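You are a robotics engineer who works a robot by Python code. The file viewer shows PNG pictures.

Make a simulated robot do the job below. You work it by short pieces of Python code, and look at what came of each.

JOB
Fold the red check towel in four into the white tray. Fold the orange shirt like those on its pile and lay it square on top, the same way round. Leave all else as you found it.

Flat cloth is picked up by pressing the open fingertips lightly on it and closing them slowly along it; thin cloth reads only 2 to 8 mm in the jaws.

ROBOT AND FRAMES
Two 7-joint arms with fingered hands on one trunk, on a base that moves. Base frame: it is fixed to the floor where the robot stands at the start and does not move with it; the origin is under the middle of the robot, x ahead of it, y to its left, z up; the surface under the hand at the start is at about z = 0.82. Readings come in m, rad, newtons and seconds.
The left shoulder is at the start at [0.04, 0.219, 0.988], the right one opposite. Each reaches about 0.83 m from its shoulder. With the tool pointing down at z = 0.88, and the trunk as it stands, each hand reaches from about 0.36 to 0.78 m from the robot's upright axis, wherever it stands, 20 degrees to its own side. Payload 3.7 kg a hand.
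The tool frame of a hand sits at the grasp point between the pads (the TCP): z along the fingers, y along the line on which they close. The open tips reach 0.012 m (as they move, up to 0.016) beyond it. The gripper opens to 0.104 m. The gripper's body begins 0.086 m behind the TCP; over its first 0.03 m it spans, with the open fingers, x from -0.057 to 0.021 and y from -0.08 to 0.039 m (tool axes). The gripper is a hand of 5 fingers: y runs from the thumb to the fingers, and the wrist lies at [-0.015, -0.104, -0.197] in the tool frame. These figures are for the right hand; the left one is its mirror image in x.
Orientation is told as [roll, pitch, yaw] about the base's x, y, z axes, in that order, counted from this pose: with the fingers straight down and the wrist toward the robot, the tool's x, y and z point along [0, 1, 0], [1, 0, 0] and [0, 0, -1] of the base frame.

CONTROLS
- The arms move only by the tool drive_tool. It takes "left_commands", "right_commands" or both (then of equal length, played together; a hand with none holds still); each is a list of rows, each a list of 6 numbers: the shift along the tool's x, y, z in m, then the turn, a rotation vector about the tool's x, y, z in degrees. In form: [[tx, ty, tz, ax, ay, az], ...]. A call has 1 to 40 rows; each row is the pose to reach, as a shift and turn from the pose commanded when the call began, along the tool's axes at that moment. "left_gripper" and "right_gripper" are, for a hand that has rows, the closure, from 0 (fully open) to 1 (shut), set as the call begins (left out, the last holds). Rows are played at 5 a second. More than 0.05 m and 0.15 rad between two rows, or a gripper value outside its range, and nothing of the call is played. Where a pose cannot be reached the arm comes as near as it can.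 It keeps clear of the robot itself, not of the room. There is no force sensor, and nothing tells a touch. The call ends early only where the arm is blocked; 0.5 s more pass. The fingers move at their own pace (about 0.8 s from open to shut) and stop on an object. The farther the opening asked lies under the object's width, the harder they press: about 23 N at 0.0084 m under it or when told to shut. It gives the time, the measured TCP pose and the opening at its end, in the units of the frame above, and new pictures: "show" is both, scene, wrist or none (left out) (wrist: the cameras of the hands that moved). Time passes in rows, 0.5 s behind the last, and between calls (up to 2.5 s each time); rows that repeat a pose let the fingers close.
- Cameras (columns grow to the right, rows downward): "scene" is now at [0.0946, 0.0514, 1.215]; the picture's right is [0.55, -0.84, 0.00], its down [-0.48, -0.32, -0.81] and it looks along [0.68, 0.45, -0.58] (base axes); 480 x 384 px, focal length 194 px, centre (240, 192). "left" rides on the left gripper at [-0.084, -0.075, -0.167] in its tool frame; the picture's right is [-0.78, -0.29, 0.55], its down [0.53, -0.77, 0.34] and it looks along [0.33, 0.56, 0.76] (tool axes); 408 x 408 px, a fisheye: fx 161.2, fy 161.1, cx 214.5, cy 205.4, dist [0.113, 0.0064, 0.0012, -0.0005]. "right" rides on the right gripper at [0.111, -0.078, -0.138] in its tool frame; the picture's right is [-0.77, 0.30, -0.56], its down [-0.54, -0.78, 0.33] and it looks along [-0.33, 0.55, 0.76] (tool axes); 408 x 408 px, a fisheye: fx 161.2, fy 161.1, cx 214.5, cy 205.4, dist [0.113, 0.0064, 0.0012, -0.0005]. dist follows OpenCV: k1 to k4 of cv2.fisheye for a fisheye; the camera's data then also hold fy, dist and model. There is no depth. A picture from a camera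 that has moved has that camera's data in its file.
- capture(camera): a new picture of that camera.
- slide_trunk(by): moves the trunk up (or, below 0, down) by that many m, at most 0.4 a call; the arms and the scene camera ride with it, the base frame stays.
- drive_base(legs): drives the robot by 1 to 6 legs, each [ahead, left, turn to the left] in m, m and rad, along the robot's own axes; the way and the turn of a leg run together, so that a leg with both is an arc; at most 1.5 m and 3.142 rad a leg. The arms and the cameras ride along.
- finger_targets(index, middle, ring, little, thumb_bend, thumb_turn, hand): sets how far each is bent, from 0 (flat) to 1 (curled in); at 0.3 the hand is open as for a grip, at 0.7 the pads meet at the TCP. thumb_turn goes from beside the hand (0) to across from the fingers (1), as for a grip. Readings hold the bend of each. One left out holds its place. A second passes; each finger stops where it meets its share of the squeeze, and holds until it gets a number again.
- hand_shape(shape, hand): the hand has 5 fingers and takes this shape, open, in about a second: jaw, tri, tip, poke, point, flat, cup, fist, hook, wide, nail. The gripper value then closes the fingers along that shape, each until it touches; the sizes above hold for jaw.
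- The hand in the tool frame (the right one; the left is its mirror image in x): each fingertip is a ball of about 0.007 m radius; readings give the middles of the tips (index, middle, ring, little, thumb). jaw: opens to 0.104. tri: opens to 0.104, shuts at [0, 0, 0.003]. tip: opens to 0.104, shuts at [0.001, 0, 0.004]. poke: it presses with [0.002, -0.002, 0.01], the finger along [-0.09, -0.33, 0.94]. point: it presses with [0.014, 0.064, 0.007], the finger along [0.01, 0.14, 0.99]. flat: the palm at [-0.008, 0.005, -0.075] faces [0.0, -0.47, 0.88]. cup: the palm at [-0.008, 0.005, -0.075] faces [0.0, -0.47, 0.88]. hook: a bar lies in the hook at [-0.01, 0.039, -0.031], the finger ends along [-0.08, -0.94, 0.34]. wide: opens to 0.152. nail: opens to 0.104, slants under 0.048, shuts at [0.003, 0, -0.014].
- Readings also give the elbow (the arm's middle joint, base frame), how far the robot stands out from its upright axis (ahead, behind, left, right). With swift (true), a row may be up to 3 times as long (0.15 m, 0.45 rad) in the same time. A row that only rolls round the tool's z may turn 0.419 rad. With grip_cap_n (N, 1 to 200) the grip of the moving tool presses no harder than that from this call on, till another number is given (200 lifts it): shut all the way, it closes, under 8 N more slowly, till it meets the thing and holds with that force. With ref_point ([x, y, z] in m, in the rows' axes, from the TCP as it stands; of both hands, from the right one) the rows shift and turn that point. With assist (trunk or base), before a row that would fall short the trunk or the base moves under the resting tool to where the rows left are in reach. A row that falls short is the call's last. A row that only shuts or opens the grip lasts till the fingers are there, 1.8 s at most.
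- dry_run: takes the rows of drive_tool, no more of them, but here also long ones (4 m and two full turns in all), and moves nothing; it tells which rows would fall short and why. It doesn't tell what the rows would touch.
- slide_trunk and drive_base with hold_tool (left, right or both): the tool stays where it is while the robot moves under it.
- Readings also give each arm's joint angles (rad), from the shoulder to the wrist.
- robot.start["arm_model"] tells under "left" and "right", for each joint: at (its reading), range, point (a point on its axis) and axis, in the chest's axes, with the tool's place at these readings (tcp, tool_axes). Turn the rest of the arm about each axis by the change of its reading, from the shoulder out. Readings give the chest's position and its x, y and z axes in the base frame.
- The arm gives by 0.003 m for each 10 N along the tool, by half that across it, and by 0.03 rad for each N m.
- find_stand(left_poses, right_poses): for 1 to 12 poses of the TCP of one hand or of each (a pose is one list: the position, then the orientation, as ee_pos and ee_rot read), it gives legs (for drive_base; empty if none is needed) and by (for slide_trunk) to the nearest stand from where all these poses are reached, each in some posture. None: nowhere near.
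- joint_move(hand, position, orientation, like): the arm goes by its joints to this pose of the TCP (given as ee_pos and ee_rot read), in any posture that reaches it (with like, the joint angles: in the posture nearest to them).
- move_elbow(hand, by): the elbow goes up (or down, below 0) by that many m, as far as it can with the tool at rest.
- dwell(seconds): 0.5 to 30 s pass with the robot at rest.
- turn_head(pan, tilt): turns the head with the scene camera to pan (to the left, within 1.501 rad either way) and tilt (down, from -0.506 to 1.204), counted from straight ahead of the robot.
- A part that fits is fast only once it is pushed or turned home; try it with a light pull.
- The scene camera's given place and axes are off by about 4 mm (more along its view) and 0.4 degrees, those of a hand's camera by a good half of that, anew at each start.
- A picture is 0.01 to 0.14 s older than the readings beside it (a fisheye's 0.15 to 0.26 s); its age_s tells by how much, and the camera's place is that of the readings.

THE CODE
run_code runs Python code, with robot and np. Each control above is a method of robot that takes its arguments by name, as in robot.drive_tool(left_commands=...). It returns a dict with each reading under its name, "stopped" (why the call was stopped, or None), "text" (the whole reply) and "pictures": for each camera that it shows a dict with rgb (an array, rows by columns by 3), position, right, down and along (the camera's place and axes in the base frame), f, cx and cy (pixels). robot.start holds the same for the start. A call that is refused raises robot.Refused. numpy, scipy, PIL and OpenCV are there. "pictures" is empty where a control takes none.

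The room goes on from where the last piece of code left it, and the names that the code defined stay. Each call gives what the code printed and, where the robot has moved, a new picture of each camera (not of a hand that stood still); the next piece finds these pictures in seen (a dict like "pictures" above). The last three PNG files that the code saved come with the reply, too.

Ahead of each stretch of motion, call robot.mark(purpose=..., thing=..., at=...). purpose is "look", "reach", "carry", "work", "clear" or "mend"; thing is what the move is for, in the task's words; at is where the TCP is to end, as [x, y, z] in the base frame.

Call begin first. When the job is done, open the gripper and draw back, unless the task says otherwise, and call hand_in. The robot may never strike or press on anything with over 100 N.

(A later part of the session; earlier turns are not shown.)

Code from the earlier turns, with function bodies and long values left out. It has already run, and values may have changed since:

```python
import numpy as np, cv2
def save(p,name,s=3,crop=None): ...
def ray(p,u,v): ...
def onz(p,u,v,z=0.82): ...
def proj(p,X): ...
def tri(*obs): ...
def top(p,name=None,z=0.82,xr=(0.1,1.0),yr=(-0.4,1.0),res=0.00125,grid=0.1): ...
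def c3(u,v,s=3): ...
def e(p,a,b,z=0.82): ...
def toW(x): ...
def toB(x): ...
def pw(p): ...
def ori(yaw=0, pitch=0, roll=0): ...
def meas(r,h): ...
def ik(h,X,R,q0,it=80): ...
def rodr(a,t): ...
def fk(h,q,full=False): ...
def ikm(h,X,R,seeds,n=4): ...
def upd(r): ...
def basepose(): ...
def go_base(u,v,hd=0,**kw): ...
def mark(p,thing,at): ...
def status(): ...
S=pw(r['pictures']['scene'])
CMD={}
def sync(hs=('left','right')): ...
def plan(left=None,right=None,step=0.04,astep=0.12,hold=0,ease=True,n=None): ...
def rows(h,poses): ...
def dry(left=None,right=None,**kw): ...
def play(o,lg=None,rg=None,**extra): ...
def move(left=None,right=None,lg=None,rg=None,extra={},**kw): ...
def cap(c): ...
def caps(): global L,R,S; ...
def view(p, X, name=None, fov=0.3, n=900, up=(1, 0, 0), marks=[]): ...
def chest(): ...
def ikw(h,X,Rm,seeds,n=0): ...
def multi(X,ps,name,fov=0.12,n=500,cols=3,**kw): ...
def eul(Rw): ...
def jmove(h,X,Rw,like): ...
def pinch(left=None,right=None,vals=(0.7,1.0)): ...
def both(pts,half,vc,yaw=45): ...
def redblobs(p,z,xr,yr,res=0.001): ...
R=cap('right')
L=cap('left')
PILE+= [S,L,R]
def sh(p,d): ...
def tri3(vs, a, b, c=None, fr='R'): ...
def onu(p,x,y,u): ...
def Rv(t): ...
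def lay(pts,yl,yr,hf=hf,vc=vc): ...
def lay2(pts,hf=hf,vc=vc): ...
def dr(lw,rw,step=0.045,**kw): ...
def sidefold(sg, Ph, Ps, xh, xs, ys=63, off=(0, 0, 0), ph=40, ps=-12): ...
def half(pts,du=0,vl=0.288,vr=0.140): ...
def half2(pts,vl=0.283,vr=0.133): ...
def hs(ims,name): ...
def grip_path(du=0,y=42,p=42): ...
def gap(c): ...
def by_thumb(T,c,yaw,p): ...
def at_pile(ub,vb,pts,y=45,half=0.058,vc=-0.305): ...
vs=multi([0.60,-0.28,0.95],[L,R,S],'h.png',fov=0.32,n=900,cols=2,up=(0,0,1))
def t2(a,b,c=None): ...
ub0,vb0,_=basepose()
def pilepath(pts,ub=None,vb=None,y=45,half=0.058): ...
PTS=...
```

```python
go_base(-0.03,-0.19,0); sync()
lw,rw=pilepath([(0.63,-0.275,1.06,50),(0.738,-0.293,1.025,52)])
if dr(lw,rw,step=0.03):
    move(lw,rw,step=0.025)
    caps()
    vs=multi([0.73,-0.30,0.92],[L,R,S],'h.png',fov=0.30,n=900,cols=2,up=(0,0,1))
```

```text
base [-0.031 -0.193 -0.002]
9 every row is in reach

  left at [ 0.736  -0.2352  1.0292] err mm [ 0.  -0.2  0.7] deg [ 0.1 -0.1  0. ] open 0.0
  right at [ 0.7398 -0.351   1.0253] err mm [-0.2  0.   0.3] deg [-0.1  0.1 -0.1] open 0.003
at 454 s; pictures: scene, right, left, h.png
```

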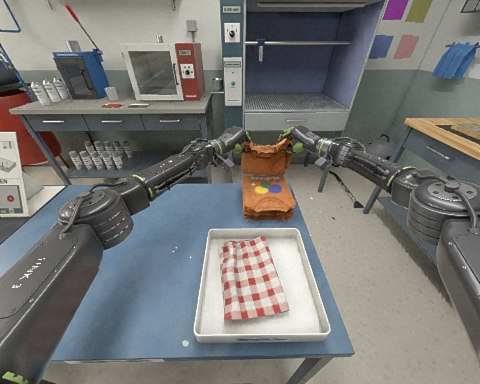

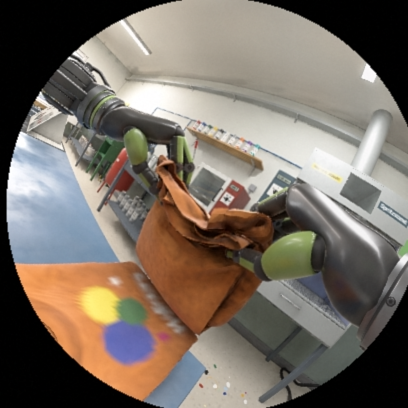

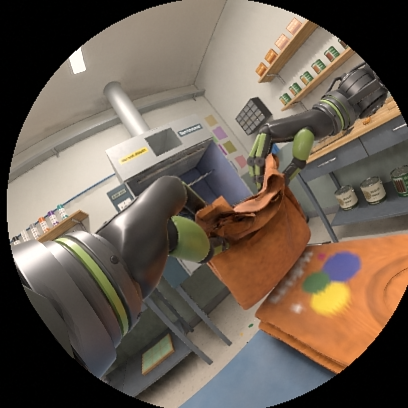

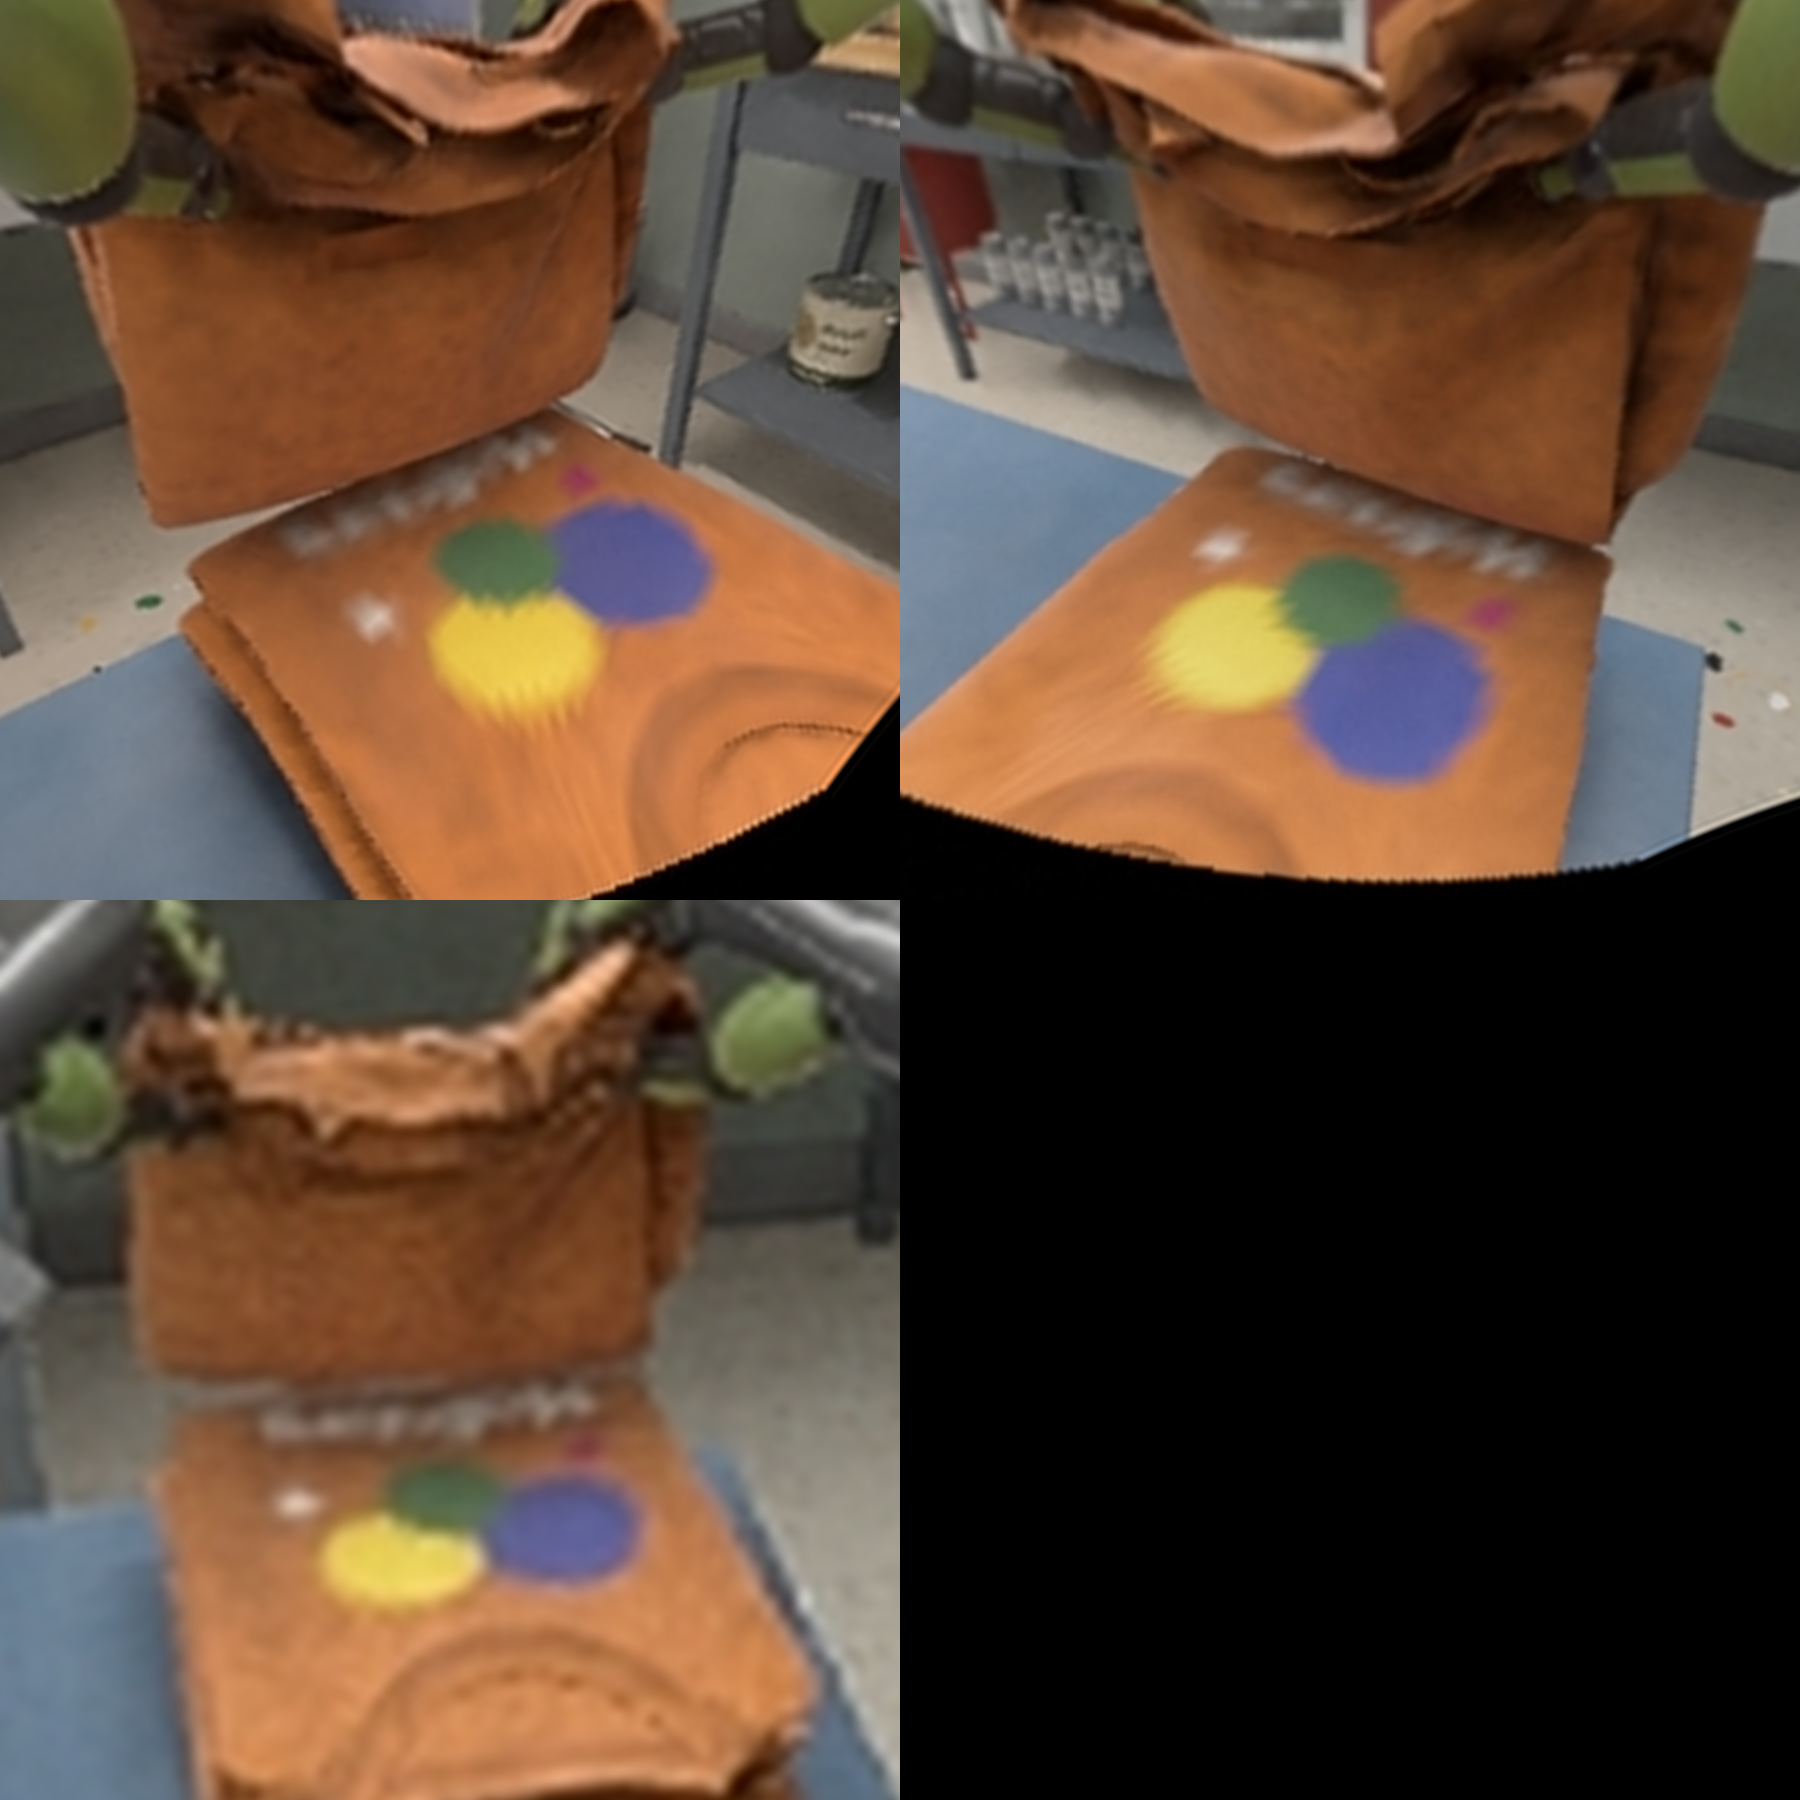

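```python
print('packet L',t2((157,526),(310,400),(148,465)))
print('packet R',t2((600,372),(708,540),(650,452)))
print('pile FL',t2((188,568),(322,450),(183,513)))
print('pile FR',t2((560,412),(712,557),(640,482)))
print('green',t2((497,560),(440,598),(443,595)))
print('star',t2((373,618),(320,547),(297,603)))
```

```text
packet L ((array([ 0.7703, -0.2126,  0.8999]), [0.0039, 0.0039]), (array([ 0.7719, -0.2105,  0.8992]), [0.0042, 0.0043, 0.003]))
packet R ((array([ 0.7391, -0.3846,  0.9126]), [0.0049, 0.0049]), (array([ 0.738 , -0.3815,  0.912 ]), [0.0064, 0.0048, 0.0053]))
pile FL ((array([ 0.7678, -0.2186,  0.8784]), [0.0053, 0.0053]), (array([ 0.7678, -0.2186,  0.8795]), [0.0044, 0.0063, 0.0018]))
pile FR ((array([ 0.7629, -0.3874,  0.8839]), [0.0026, 0.0026]), (array([ 0.7619, -0.3846,  0.8836]), [0.004, 0.0032, 0.0047]))
green ((array([ 0.7099, -0.3075,  0.8773]), [0.0035, 0.0035]), (array([ 0.7103, -0.3051,  0.8771]), [0.0041, 0.0043, 0.0042]))
star ((array([ 0.7116, -0.257 ,  0.8788]), [0.0035, 0.0035]), (array([ 0.7123, -0.2551,  0.8782]), [0.004, 0.0039, 0.003]))
at 454 s; pictures: none, as the robot has not moved
```

```python
def pilepath2(pts,y=45,half=0.058):
    return [(np.array([u-d,v+half,z+0.0035]),ori(-y,p)) for u,v,z,p,d in pts],[(np.array([u+d,v-half,z]),ori(y,p)) for u,v,z,p,d in pts]
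lw,rw=pilepath2([(0.738,-0.294,1.003,52,0.006),(0.705,-0.296,0.988,52,0.005),(0.665,-0.299,0.963,51,0.004),(0.630,-0.302,0.937,50,0.003)])
if dr(lw,rw,step=0.03):
    move(lw,rw,step=0.015)
    caps()
    vs=multi([0.68,-0.30,0.90],[L,R,S],'h.png',fov=0.30,n=900,cols=2,up=(0,0,1))
```

```text
7 every row is in reach

  left at [ 0.6262 -0.2446  0.9414] err mm [-0.8 -0.6  0.9] deg [-0.2 -0.2 -0.3] open 0.0
  right at [ 0.6327 -0.3606  0.9385] err mm [-0.3 -0.6  1.5] deg [ 0.1 -0.2 -0.1] open 0.0028
at 458 s; pictures: scene, right, left, h.png
```

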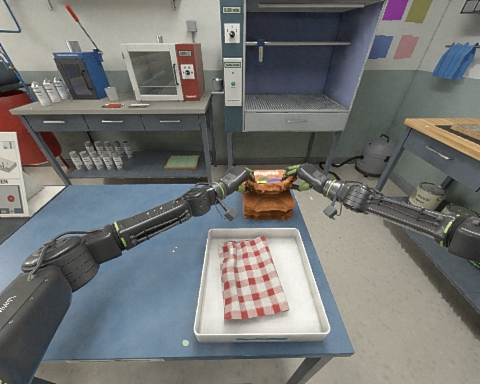

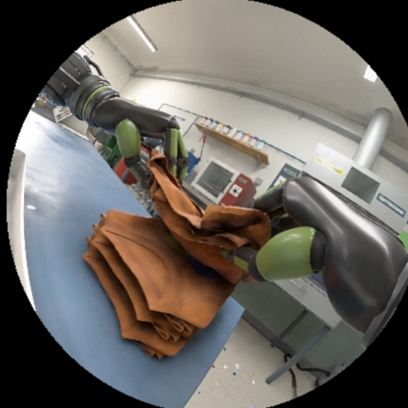

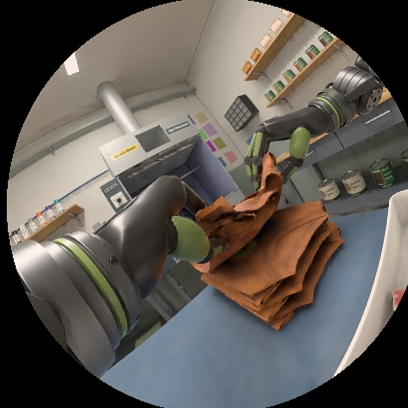

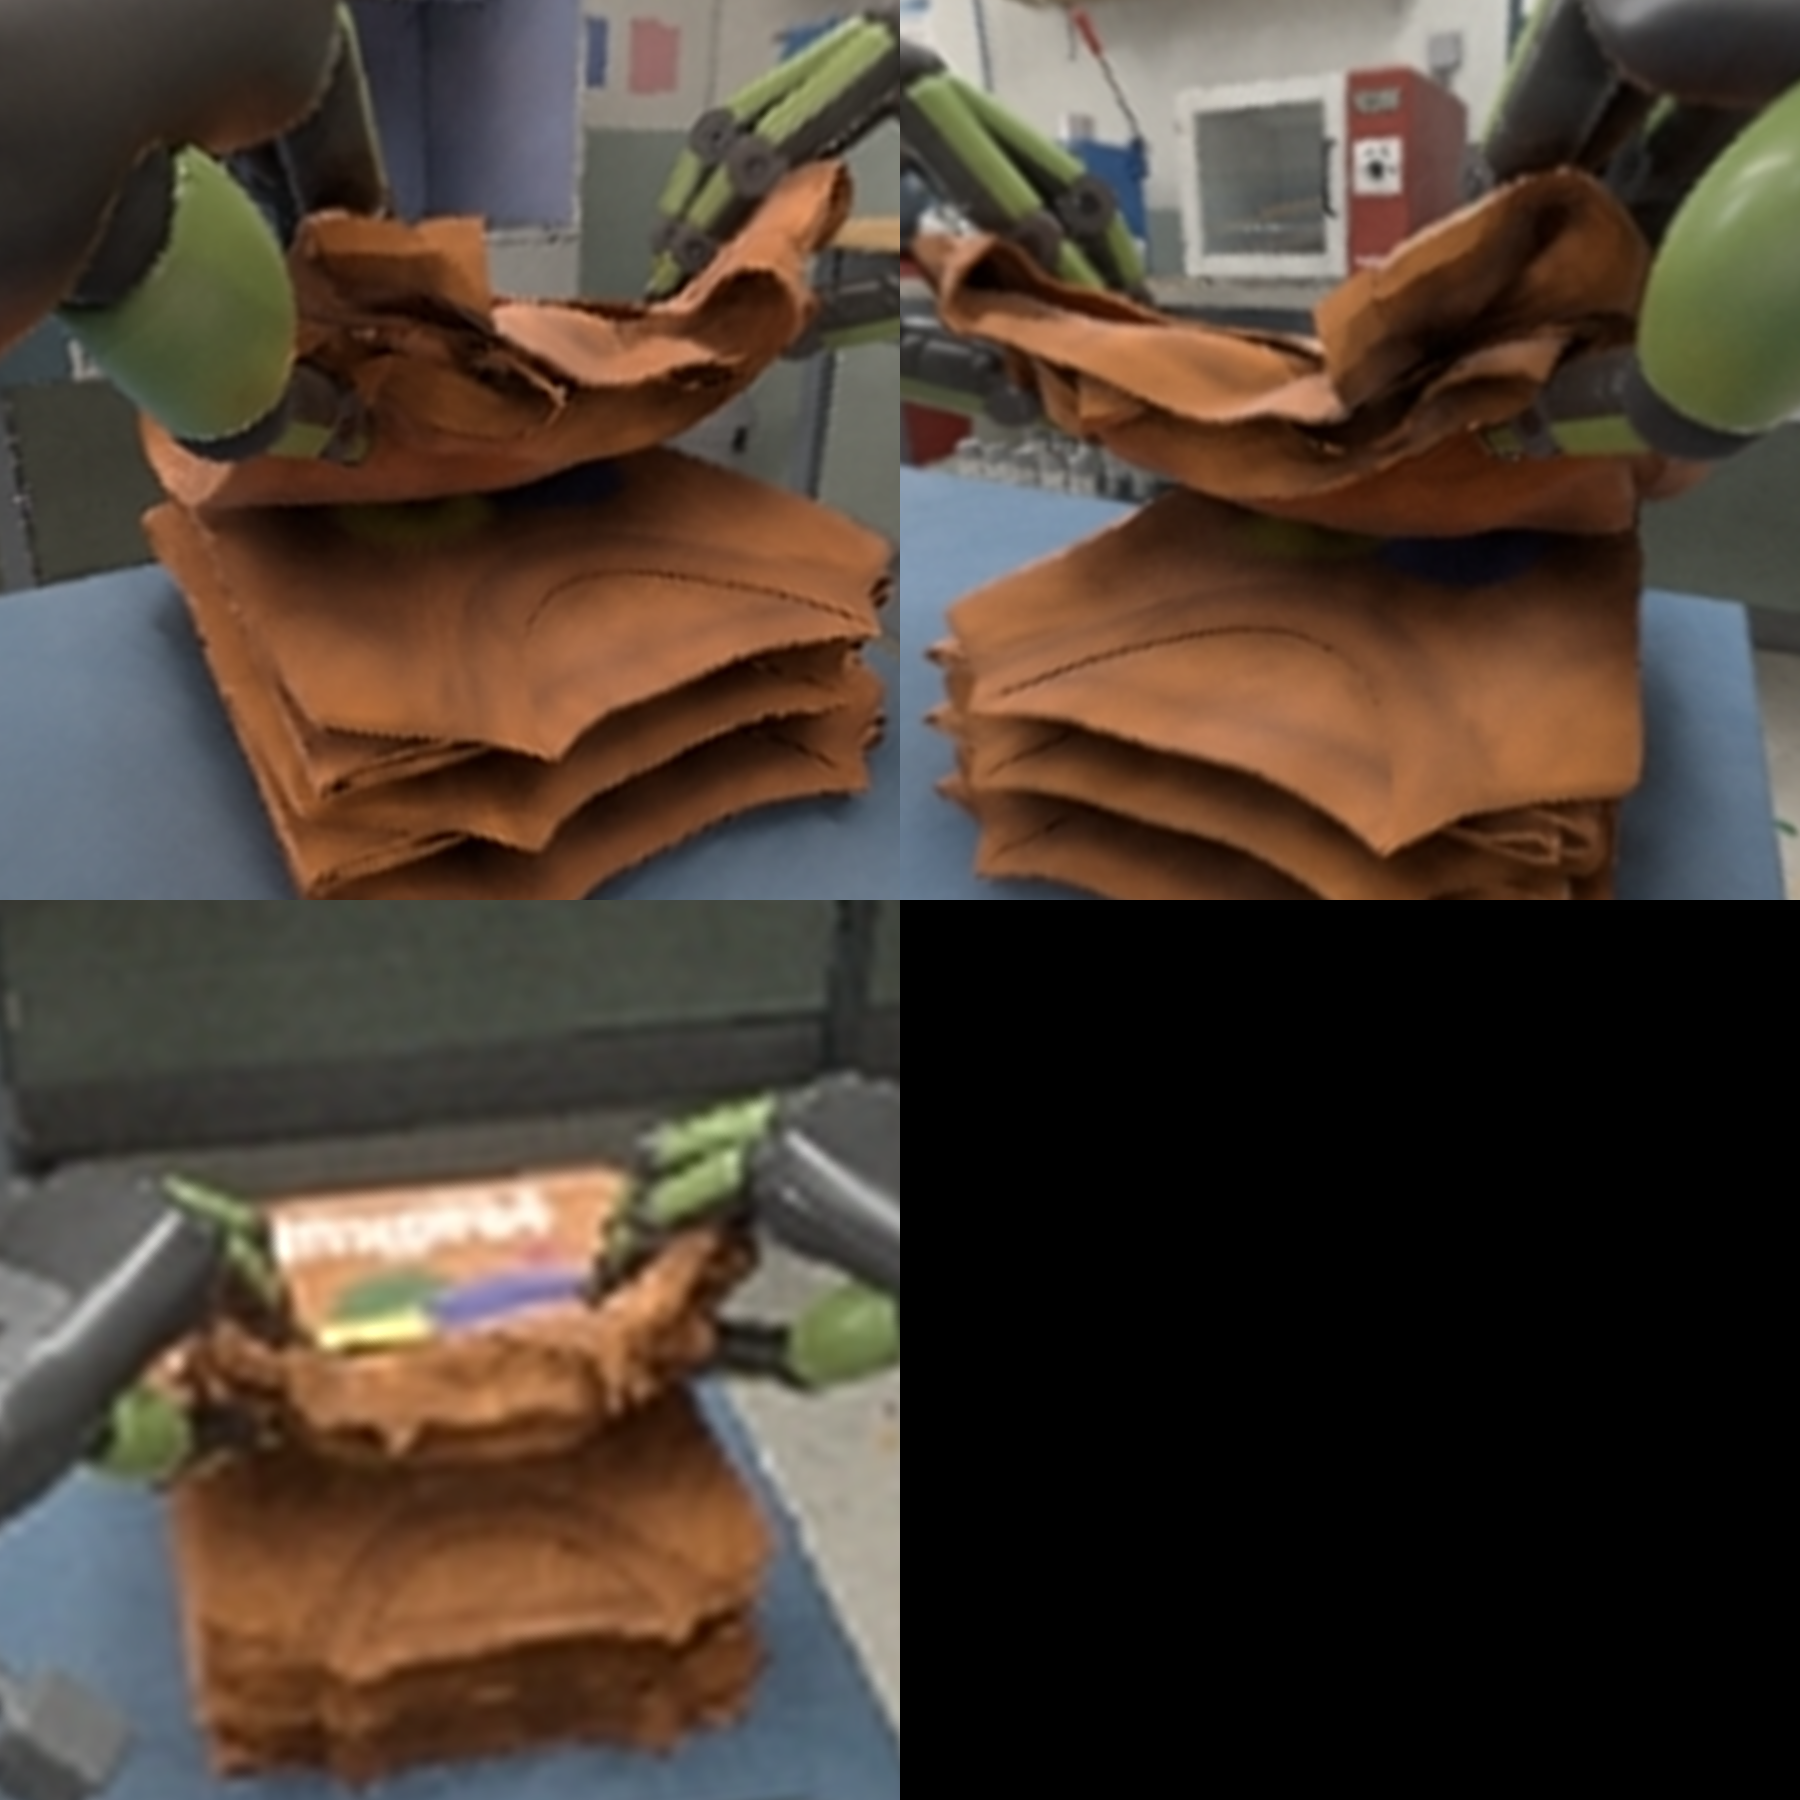

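```python
lw,rw=pilepath2([(0.612,-0.304,0.922,50,0.002),(0.598,-0.305,0.911,48,0.002)])
if dr(lw,rw,step=0.03):
    move(lw,rw,step=0.012)
    caps()
    vs=multi([0.64,-0.30,0.89],[L,R,S],'h.png',fov=0.30,n=900,cols=2,up=(0,0,1))
    hs([top(S,z=0.905,xr=(0.52,0.82),yr=(-0.45,-0.15),res=0.0004,grid=0.02),top(PILE[-3],z=0.878,xr=(0.52,0.82),yr=(-0.45,-0.15),res=0.0004,grid=0.02)],'t.png')
```

```text
3 every row is in reach

  left at [ 0.5951 -0.2475  0.9161] err mm [-0.9 -0.5  1.6] deg [ 0.1 -0.1  0.1] open 0.0
  right at [ 0.5994 -0.3626  0.9123] err mm [-0.6  0.4  1.3] deg [ 0.2 -0.3 -0.1] open 0.0028
at 459 s; pictures: scene, right, left, h.png, t.png
```

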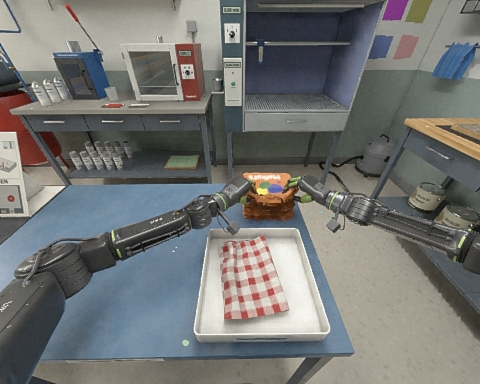

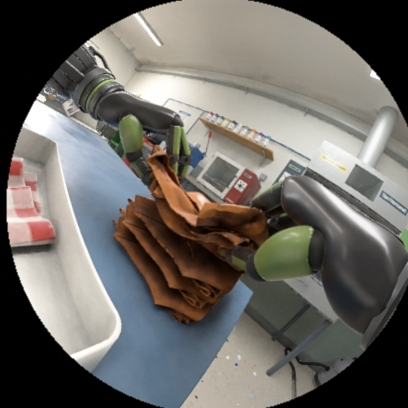

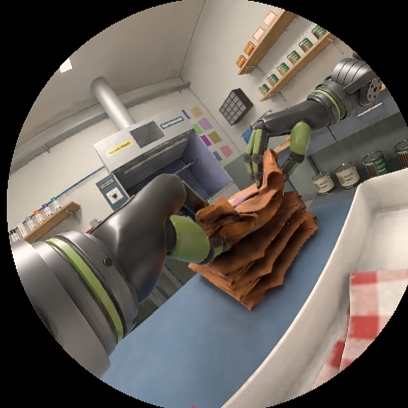

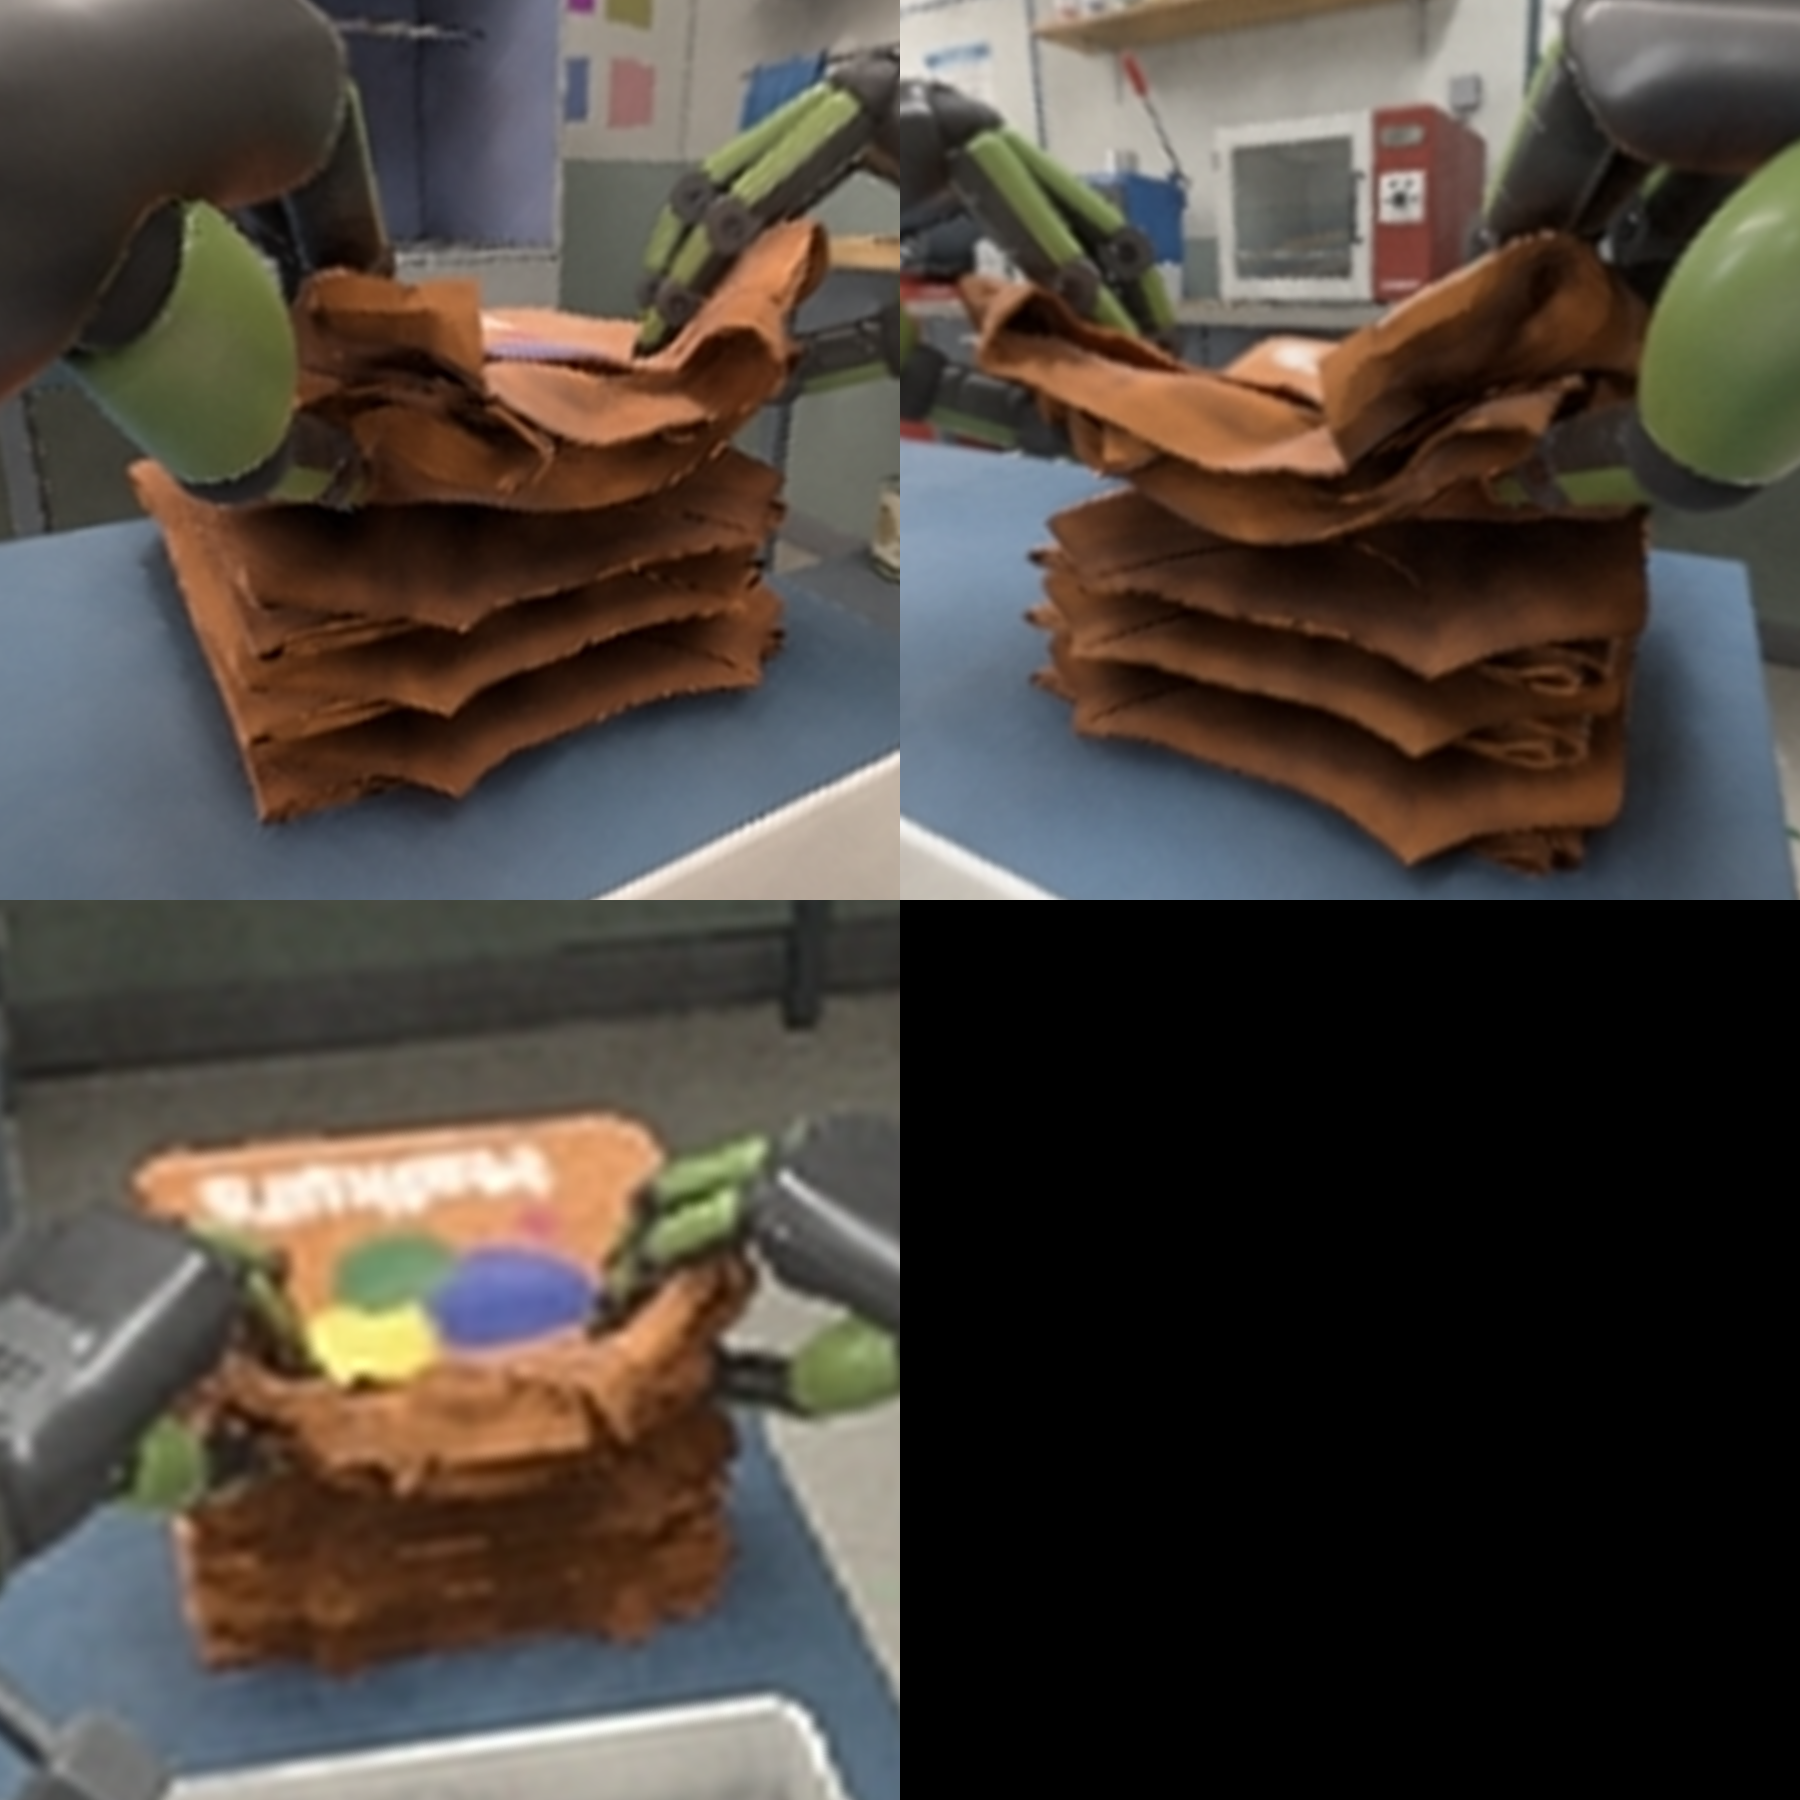

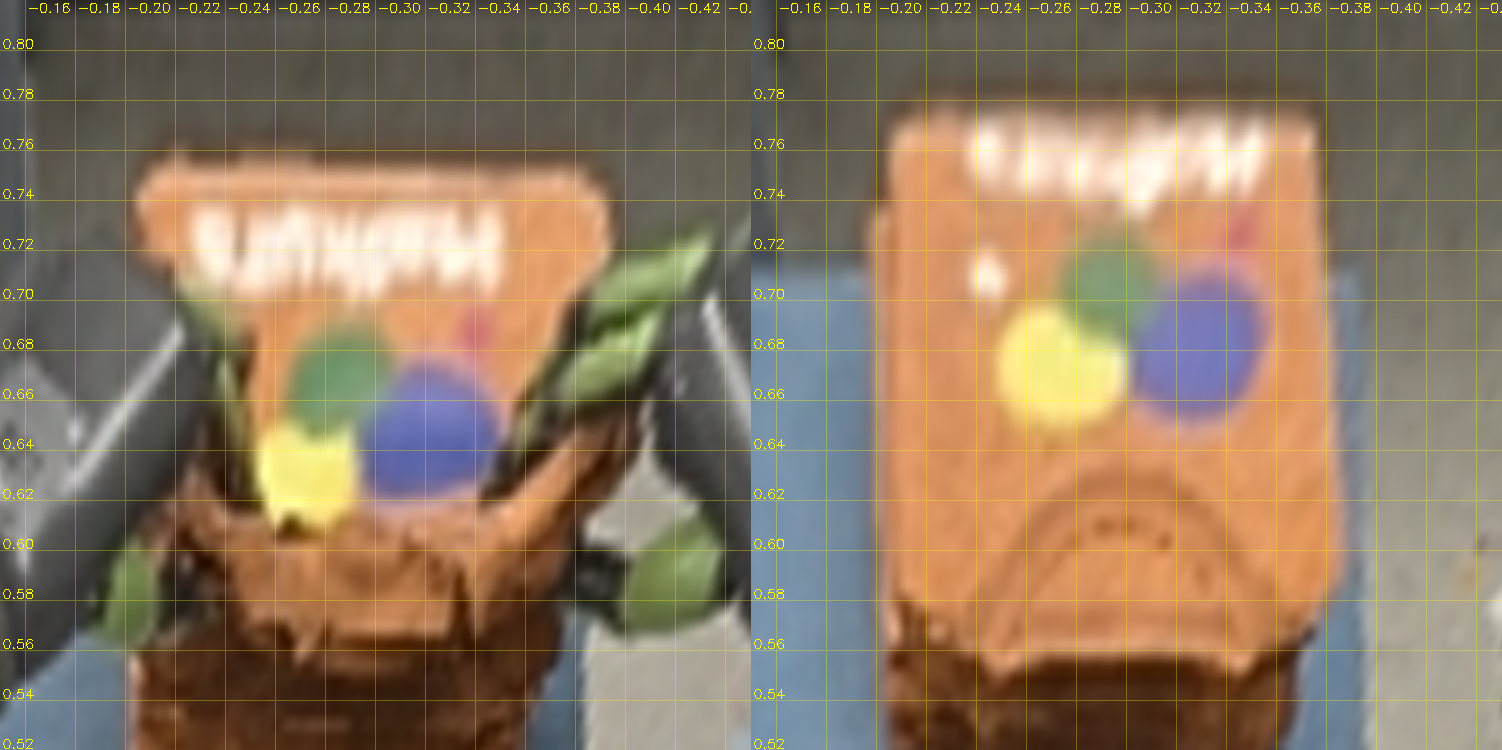

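```python
mark('clear','orange shirt',[0.56,-0.17,0.95])
cl,cr=CMD['left'][0].copy(),CMD['right'][0].copy()
move([cl+[0.001,0.002,0.005]],[cr+[0.001,-0.002,0.005]],lg=0.6,rg=0.6,n=2)
lw=[cl+[-0.004,0.025,0.007],cl+[-0.012,0.06,0.012]]
rw=[cr+[-0.004,-0.025,0.007],cr+[-0.012,-0.06,0.012]]
move(lw,rw,step=0.015)
caps()
vs=multi([0.64,-0.30,0.89],[L,R,S],'h.png',fov=0.30,n=900,cols=2,up=(0,0,1))
```

```text
left at [ 0.5964 -0.246   0.9205] err mm [-0.6 -1.   1. ] deg [ 0.2 -0.1  0.1] open 0.042
  right at [ 0.6005 -0.3657  0.9173] err mm [-0.5 -0.7  1.3] deg [ 0.2 -0.3 -0.2] open 0.0426
  left at [ 0.5835 -0.1884  0.9276] err mm [-0.5 -1.4  1.1] deg [ 0.2 -0.1  0.1] open 0.0418
  right at [ 0.5874 -0.4232  0.9238] err mm [-0.6 -0.2  0.8] deg [ 0.2 -0.2 -0.2] open 0.0426
at 462 s; pictures: scene, right, left, h.png
```

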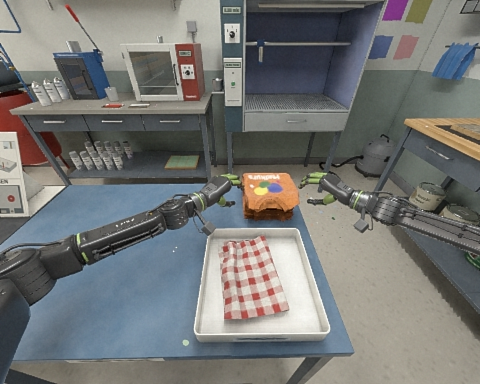

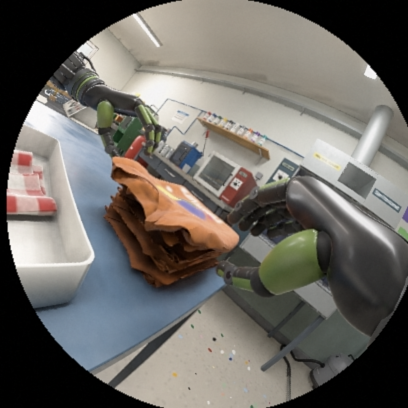

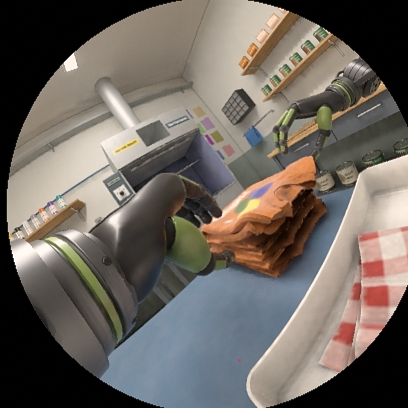

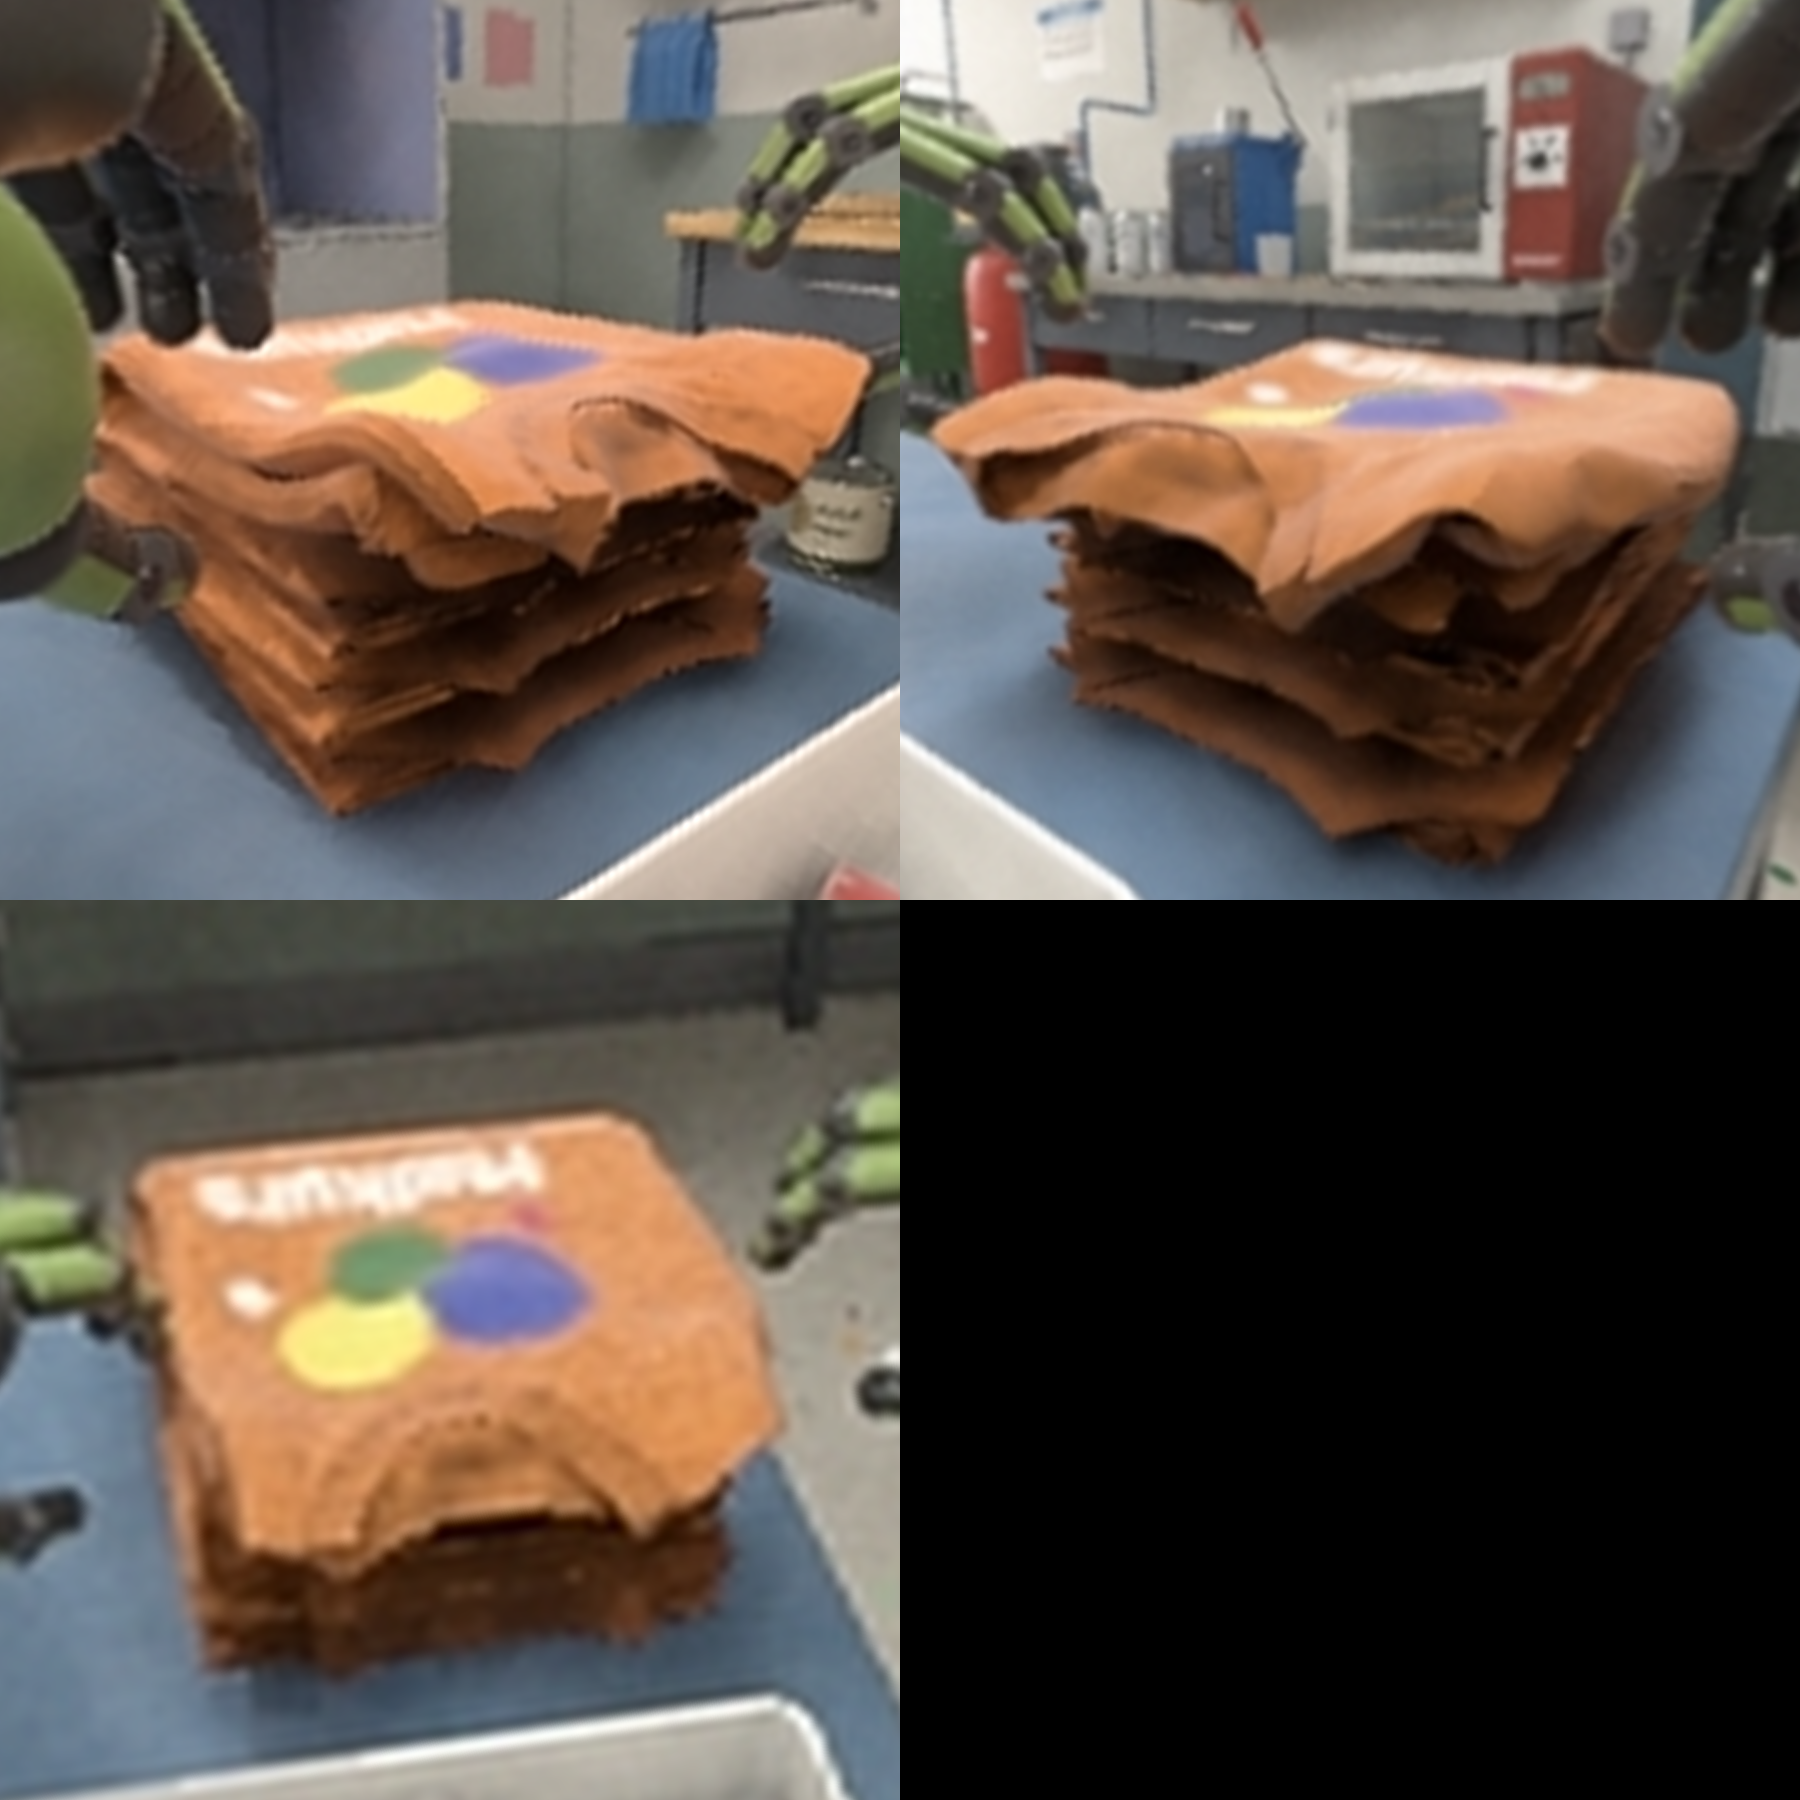

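```python
caps(); NEAR=[L,R,S]; vsn=vs
lw=[([0.585,-0.175,0.97],ori(-45,35)),([0.60,-0.175,1.02],ori(-45,15))]
rw=[([0.588,-0.435,0.967],ori(45,35)),([0.60,-0.435,1.017],ori(45,15))]
mark('clear','orange shirt',[0.60,-0.175,1.02])
if dr(lw,rw,step=0.03):
    move(lw,rw,step=0.03)
    caps()
    vs=multi([0.65,-0.305,0.89],[L,R,S],'h.png',fov=0.30,n=900,cols=2,up=(0,0,1))
    hs([top(p,z=0.905,xr=(0.52,0.80),yr=(-0.44,-0.17),res=0.00045,grid=0.02) for p in (L,R,S)],'t.png')
```

```text
7 every row is in reach

  left at [ 0.5995 -0.1763  1.0207] err mm [-0.5 -1.3  0.7] deg [-0.2 -0.1  0.2] open 0.0418
  right at [ 0.5995 -0.4357  1.0169] err mm [-0.5 -0.7 -0.1] deg [ 0.3 -0.3  0.1] open 0.0424
at 465 s; pictures: scene, right, left, h.png, t.png
```

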